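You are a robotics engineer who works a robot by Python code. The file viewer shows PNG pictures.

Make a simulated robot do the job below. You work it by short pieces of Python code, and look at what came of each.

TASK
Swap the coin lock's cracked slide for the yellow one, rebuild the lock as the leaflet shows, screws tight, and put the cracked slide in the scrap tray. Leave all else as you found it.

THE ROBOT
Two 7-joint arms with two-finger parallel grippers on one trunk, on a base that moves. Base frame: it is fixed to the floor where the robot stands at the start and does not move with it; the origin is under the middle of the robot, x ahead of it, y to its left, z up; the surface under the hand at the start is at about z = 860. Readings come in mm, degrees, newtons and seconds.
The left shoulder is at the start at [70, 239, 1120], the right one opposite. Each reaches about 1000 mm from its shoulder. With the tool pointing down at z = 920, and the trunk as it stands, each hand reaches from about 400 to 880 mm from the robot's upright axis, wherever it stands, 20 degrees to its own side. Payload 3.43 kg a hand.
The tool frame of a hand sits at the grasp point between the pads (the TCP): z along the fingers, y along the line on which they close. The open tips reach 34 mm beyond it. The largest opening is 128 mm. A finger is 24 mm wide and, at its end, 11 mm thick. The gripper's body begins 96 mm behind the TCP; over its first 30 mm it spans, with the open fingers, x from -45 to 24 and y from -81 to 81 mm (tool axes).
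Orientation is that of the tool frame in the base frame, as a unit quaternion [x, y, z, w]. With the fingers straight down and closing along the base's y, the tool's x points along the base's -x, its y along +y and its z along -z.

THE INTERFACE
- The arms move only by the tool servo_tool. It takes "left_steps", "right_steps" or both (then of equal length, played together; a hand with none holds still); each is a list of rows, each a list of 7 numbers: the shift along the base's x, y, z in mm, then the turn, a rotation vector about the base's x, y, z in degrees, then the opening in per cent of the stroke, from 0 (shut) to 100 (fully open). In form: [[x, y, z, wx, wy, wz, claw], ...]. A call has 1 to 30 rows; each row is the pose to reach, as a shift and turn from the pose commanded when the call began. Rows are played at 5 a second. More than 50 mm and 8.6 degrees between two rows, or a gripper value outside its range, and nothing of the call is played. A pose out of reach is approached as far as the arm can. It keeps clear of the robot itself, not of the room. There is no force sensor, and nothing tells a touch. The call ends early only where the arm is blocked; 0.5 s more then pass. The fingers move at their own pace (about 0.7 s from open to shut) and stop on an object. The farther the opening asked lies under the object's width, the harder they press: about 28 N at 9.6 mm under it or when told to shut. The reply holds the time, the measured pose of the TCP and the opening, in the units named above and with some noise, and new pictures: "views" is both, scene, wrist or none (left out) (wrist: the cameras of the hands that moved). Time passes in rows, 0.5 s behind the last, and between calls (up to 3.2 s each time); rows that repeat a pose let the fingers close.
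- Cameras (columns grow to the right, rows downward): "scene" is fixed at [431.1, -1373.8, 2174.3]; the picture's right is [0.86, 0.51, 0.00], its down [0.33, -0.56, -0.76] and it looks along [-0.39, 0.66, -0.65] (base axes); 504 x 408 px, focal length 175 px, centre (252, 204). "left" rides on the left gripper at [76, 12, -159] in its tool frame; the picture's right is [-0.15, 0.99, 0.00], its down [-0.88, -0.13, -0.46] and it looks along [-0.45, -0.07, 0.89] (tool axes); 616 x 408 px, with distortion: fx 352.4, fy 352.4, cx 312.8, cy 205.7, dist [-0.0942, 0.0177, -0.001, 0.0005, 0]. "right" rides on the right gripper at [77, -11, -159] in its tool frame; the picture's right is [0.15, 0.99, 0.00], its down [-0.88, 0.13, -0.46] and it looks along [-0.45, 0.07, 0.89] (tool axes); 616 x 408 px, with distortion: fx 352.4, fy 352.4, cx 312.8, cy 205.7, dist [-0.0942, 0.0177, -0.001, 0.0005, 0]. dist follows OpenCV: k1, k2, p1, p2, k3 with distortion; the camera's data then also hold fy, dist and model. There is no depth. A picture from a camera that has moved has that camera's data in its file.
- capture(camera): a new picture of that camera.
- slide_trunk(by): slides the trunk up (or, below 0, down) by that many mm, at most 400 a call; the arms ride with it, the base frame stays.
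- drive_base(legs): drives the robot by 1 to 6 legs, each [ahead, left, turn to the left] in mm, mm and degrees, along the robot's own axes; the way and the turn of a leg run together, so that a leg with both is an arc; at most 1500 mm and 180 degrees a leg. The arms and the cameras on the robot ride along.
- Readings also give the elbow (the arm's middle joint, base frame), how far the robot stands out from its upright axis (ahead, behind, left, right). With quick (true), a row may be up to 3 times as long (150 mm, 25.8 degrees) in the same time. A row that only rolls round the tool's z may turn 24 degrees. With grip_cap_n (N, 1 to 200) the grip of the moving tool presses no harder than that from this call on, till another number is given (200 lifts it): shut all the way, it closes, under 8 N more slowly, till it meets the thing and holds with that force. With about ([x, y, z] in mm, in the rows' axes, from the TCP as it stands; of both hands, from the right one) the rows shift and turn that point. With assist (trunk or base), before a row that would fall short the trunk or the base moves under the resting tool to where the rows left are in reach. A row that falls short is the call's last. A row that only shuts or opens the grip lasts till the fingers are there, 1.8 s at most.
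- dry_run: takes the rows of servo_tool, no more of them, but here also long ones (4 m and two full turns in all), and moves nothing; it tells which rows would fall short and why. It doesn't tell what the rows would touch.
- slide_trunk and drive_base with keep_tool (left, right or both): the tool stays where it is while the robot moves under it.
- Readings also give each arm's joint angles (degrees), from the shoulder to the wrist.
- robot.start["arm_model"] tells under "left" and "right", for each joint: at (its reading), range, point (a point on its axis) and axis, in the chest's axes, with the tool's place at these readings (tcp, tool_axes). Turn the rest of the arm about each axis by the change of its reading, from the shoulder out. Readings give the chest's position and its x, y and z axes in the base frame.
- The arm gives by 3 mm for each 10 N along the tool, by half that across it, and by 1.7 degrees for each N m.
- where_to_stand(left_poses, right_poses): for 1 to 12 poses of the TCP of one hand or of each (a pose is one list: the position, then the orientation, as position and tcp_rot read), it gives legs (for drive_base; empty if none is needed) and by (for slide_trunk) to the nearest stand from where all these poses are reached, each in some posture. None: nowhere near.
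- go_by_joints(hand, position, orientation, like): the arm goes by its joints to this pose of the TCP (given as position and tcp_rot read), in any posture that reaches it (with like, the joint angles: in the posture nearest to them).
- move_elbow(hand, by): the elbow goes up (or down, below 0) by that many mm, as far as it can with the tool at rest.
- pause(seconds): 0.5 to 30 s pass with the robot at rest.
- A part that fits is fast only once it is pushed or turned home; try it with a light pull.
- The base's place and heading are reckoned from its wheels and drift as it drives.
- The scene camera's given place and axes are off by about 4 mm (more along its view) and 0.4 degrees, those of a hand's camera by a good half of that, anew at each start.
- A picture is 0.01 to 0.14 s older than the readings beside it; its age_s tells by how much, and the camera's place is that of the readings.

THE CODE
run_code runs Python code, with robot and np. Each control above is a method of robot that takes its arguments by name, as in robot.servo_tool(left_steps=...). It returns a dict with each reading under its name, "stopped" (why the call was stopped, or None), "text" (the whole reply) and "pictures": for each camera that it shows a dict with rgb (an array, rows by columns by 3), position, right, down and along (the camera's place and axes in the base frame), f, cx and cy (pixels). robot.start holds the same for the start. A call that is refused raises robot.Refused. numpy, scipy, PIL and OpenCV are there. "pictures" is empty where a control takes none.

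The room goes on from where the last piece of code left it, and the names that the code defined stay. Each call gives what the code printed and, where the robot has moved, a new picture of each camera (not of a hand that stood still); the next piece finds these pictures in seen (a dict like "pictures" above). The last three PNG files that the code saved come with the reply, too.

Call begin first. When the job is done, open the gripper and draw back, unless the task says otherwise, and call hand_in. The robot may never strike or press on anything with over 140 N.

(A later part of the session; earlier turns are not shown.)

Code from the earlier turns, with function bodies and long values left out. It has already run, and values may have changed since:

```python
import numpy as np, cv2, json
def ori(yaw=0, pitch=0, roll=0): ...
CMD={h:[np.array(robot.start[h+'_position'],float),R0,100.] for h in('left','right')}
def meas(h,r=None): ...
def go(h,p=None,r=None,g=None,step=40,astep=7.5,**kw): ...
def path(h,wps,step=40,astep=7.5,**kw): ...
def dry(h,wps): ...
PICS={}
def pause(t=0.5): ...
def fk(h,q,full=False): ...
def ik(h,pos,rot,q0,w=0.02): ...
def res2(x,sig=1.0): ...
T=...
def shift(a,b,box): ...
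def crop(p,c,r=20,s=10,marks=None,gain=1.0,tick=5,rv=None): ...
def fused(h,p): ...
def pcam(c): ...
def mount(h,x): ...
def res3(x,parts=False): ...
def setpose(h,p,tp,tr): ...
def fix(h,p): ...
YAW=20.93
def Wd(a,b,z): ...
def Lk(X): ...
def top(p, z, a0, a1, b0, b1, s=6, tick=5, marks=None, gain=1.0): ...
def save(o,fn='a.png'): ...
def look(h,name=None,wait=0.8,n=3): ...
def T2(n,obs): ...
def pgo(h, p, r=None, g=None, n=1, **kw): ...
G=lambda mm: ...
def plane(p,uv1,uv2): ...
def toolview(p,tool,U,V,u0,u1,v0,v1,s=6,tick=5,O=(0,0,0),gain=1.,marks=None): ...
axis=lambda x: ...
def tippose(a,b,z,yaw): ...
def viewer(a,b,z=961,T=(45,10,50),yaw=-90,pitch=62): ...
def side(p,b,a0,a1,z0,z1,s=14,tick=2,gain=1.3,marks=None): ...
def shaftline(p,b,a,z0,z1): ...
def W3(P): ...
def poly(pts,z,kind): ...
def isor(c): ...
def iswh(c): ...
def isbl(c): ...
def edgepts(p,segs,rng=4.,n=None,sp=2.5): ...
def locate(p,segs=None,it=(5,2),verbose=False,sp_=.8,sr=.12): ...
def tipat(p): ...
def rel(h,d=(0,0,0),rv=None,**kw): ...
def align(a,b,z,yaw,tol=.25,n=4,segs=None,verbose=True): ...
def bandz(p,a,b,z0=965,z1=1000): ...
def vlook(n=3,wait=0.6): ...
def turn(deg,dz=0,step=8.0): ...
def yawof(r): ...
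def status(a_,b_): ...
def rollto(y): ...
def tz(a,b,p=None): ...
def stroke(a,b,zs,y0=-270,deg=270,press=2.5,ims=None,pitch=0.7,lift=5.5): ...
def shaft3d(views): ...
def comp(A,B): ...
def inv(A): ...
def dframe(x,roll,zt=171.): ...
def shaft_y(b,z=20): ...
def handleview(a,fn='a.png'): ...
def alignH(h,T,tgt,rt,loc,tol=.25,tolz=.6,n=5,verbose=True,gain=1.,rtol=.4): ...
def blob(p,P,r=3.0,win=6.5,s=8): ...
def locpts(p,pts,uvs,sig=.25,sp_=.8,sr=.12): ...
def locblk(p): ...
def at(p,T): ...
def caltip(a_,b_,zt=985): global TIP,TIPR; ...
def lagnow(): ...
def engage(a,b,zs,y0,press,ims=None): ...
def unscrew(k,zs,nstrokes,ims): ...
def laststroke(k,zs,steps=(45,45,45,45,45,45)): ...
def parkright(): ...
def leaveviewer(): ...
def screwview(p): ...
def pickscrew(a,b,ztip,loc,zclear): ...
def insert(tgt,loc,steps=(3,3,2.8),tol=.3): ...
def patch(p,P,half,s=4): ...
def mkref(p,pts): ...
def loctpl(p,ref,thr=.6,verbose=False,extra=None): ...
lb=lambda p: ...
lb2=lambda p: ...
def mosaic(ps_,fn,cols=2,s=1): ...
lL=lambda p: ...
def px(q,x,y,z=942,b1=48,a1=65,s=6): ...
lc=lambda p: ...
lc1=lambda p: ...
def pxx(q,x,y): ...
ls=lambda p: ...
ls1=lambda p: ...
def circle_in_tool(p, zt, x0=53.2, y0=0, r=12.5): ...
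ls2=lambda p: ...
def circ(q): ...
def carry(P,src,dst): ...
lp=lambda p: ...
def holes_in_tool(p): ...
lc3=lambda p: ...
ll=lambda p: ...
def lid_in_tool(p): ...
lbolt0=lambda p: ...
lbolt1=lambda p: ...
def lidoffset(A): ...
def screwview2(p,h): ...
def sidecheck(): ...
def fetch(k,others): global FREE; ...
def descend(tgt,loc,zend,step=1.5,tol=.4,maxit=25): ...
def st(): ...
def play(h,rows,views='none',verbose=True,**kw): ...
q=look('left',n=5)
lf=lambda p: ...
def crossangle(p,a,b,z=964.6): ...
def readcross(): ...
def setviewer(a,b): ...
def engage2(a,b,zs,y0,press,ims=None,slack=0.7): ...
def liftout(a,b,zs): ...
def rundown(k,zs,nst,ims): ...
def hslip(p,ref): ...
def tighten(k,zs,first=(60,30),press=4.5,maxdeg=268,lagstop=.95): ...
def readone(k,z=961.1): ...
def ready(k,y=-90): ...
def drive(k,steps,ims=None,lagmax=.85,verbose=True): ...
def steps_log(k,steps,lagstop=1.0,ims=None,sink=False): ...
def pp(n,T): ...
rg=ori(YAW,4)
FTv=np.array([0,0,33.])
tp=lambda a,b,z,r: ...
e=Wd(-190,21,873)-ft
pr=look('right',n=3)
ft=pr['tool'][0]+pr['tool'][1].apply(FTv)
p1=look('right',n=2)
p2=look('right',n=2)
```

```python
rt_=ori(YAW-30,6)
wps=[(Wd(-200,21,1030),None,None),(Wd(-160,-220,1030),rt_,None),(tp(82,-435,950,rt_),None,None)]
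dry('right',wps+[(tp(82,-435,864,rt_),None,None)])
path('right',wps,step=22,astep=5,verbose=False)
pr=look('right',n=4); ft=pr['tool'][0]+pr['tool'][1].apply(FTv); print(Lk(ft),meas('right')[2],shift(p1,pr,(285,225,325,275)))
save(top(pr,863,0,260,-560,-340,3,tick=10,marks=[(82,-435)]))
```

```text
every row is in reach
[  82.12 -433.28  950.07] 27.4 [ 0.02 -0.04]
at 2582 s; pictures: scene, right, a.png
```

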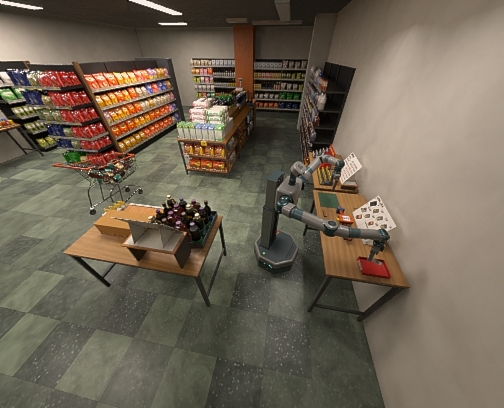

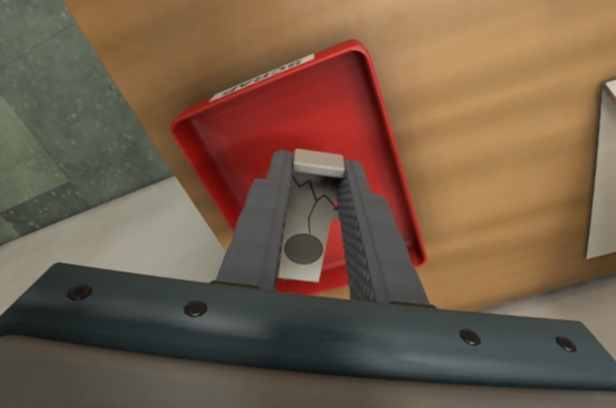

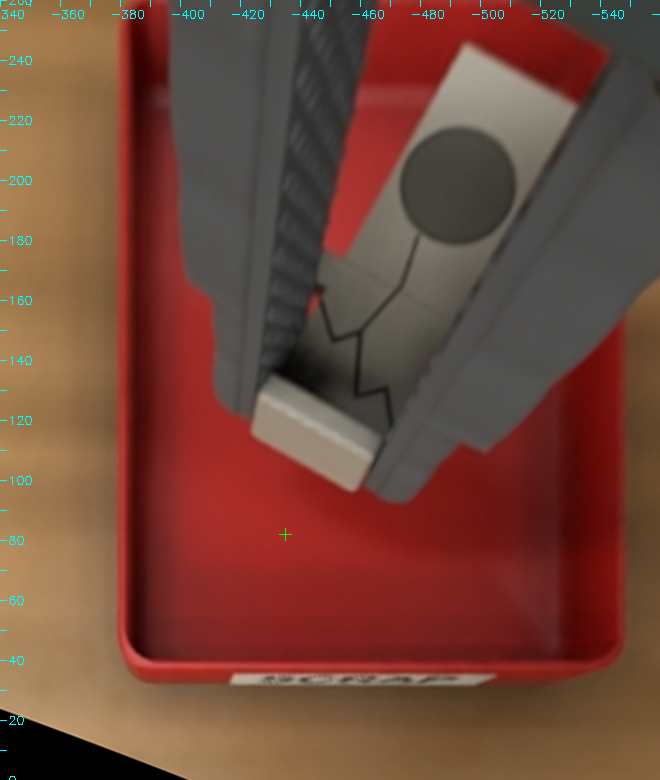

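```python
go('right',tp(82,-438,875,rt_),step=12,verbose=False)
pr=look('right',n=2); ft=pr['tool'][0]+pr['tool'][1].apply(FTv); print(Lk(ft),Lk(CMD['right'][0]+rt_.apply(FTv)))
pref=pr; off=ft[2]-(CMD['right'][0]+rt_.apply(FTv))[2]
for dz in (4,2,1.5,1.5,1.5,1.5):
    go('right',CMD['right'][0]+[0,0,-dz],step=3,verbose=False)
    pr=look('right',n=2); ft=pr['tool'][0]+pr['tool'][1].apply(FTv); c=(CMD['right'][0]+rt_.apply(FTv))[2]; s=shift(p1,pr,(285,225,325,275))
    print(Lk(ft),round(c,1),s,meas('right')[2])
    if ft[2]-c-off>1.3 or np.abs(s).max()>.6: break
```

```text
[  82.32 -437.01  875.83] [  82. -438.  875.]
[  82.58 -437.59  872.01] 871.0 [ 0.03 -0.09] 27.4
[  81.93 -436.51  870.58] 869.0 [ 0.02 -0.09] 27.4
[  82.4  -436.76  869.17] 867.5 [ 0.  -0.1] 27.4
[  81.15 -438.12  867.35] 866.0 [-0.01 -0.11] 27.4
[  81.76 -437.03  867.41] 864.5 [ 0.02 -0.1 ] 27.4
at 2592 s; pictures: scene, right
```

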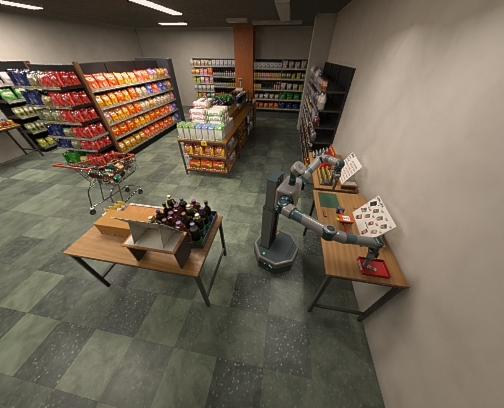

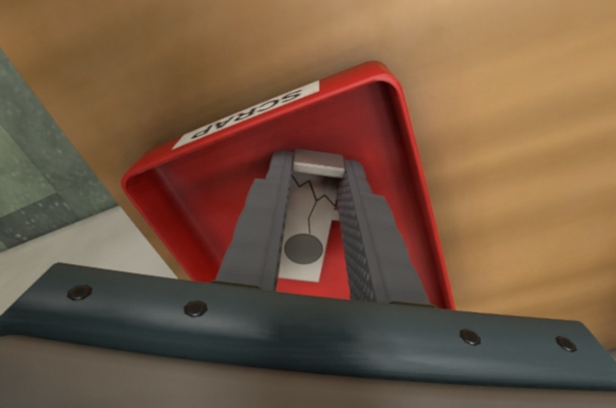

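```python
go('right',CMD['right'][0]+[0,0,0.8],verbose=False)
go('right',g=G(46),verbose=False); pause(1.2); print(meas('right')[2])
go('right',CMD['right'][0]+[0,0,30],step=8,verbose=False)
go('right',tp(70,-430,960,rt_),g=100,step=20,verbose=False); pause(1)
pr=look('right',n=4)
save(top(pr,865,0,260,-560,-340,3,tick=10))
```

```text
45.3
at 2599 s; pictures: scene, right, a.png
```

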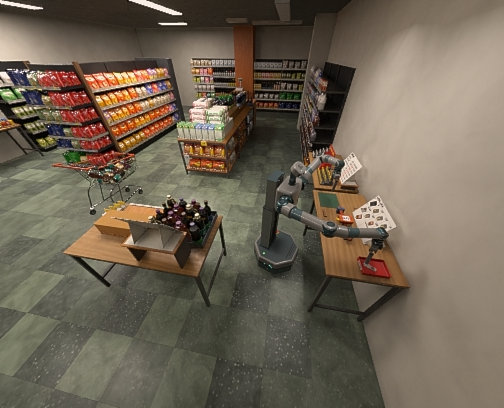

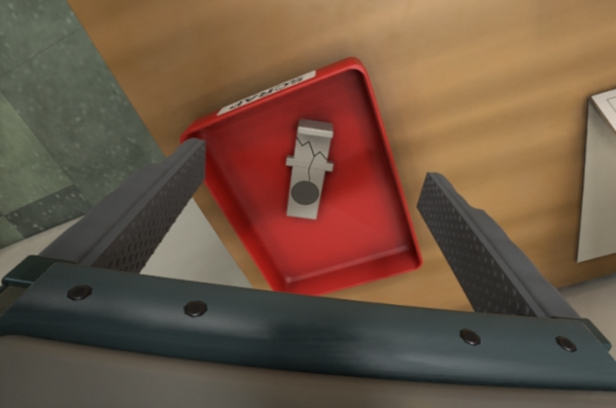

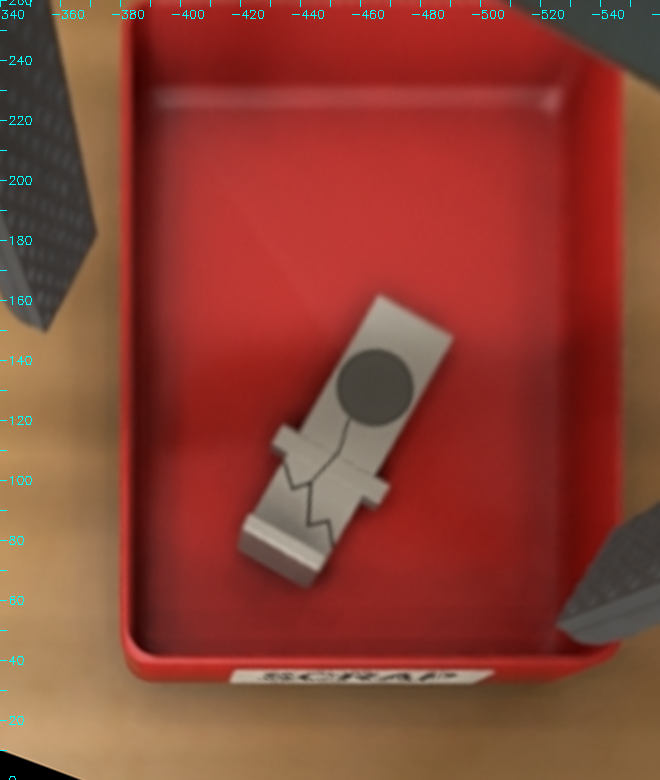

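```python
path('right',[(Wd(-60,-400,1080),ori(YAW-30,0),None),(np.array([480.,-250,1150]),ori(0),100)],step=35,verbose=False)
q=PICS['lock1']; T=q['tool'] if 'tool' in q else q['tcp'][:2]
print(Lk(T[0]),q.get('h'),np.round((ori(YAW).inv()*T[1]).as_rotvec(degrees=True)))
for n in ('leaf1','drv0','leaf6'):
    q=PICS[n]; T=q['tool'] if 'tool' in q else q['tcp'][:2]; print(n,Lk(T[0]),q.get('h'),np.round((ori(YAW).inv()*T[1]).as_rotvec(degrees=True)))
mosaic([PICS[n] for n in ('lock1','leaf1','drv0','leaf6')],'a.png',cols=2)
```

```text
Traceback (most recent call last):
  File "code182", line 2, in <module>
    q=PICS['lock1']; T=q['tool'] if 'tool' in q else q['tcp'][:2]
                                                     ~^^^^^^^
KeyError: 'tcp'
at 2602 s; pictures: scene, right
```

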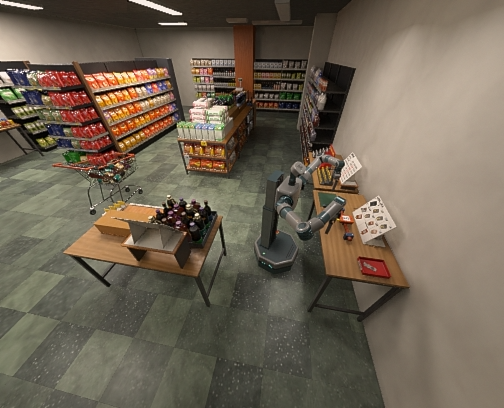

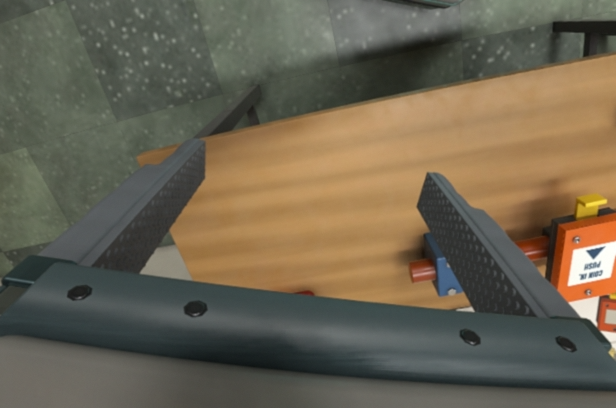

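```python
path('left',[(Wd(-150,200,1150),ori(YAW-90,0),None),(Wd(-130,90,1170),ori(YAW-180,-15),None)],step=35,verbose=False)
pf=look('left',n=4)
s0=robot.start['pictures']['scene']['rgb']; s1=robot.capture(camera='scene')['pictures']['scene']['rgb']
mosaic([pf,PICS['lock1'],PICS['leaf1'],PICS['drv0']],'a.png',cols=2)
mosaic([s0[130:330,240:430],s1[130:330,240:430]],'b.png',cols=2,s=3.2)
```

```text
at 2610 s; pictures: scene, left, a.png, b.png
```

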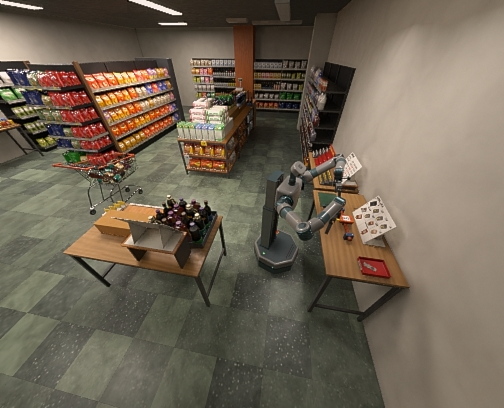

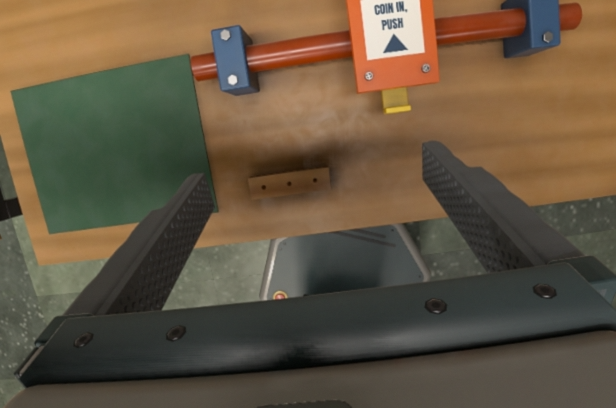

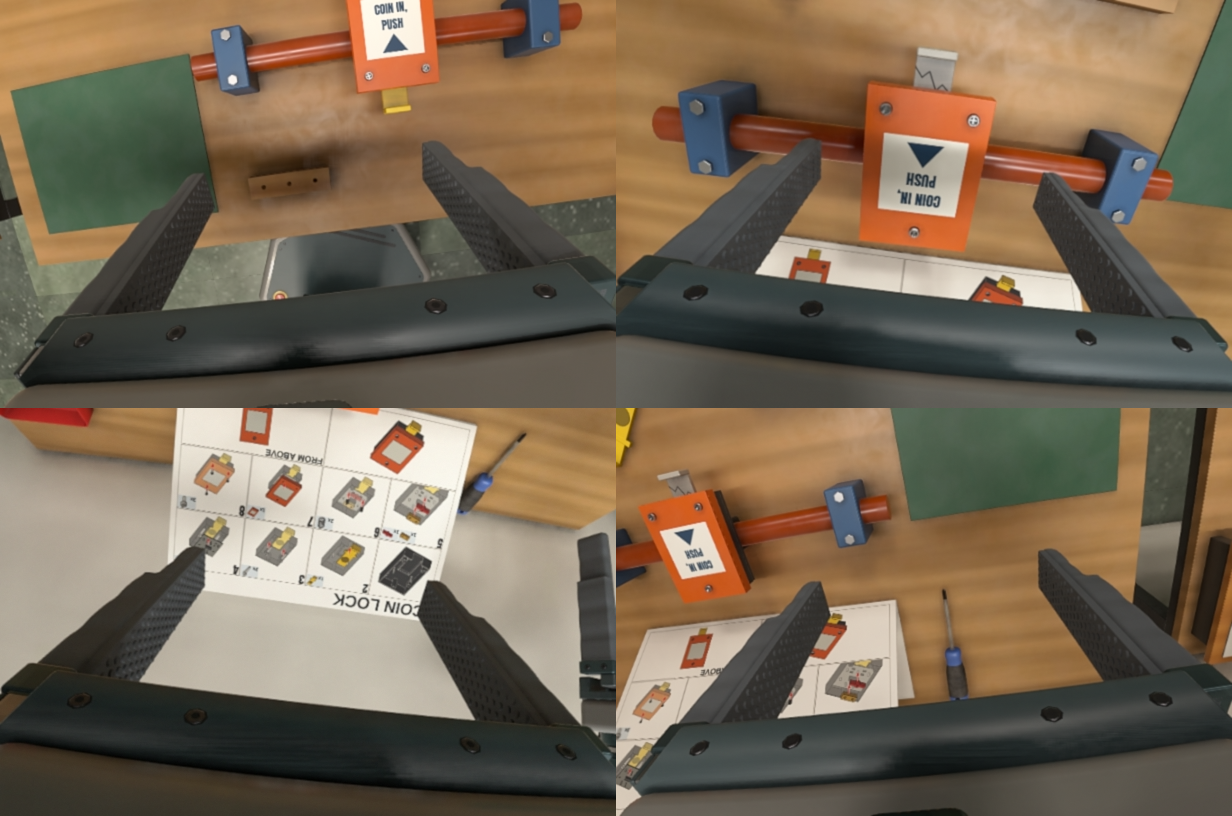

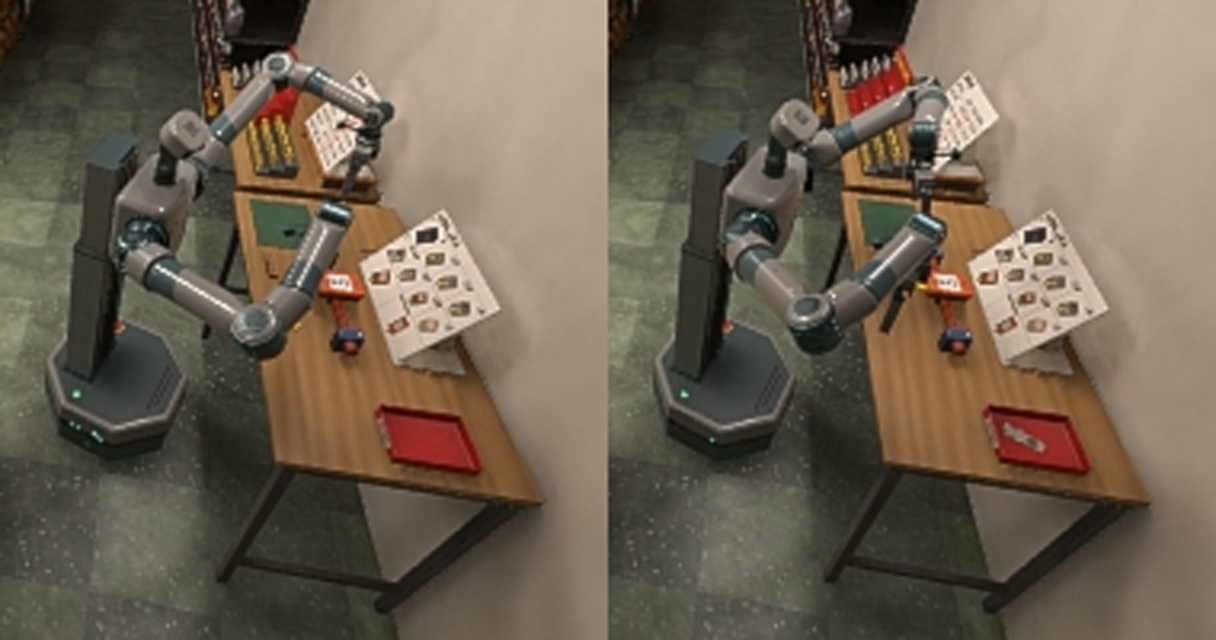

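```python
path('left',[(Wd(-150,250,1150),ori(YAW-90,0),None),(Wd(0,320,1120),ori(YAW,25),None)],step=35,verbose=False)
pf=look('left',n=4)
mosaic([top(q,872,110,360,220,340,2.6,tick=10) for q in (pf,PICS['d1'])],'a.png',cols=2)
path('left',[(Wd(-150,300,1150),ori(YAW,0),100)],step=35,verbose=False); pause(1)
print(meas('left')[0],meas('left')[2],meas('right')[0],meas('right')[2])
```

```text
[ 366.1  363.5 1150.4] 128.0 [ 479.6 -250.1 1150.1] 127.8
at 2620 s; pictures: scene, left, a.png
```

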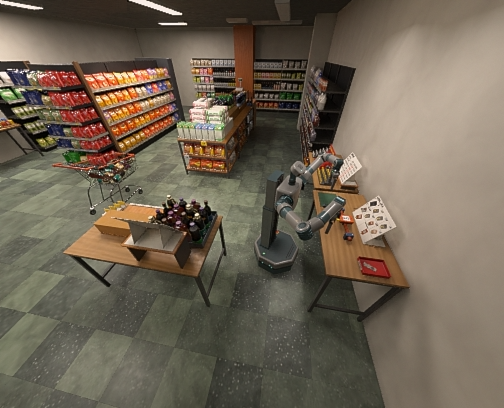

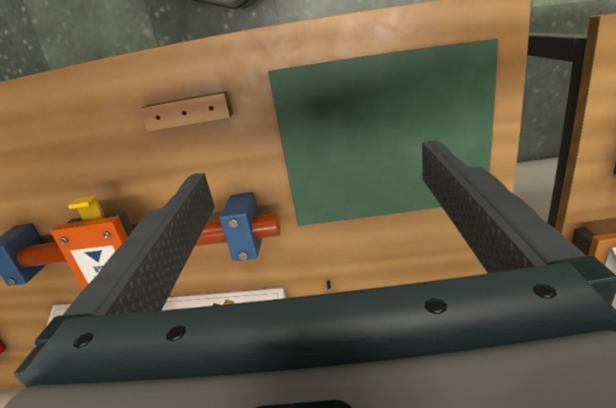

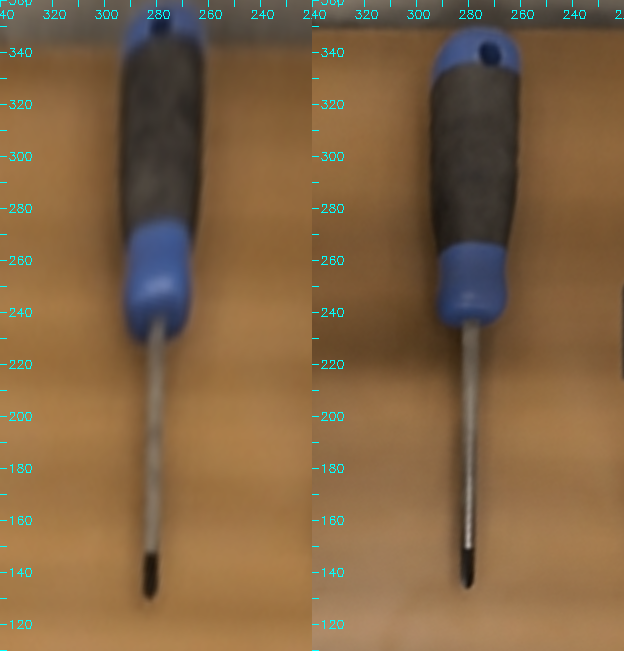

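Request:
hand_in()

```text
Handed in.
```

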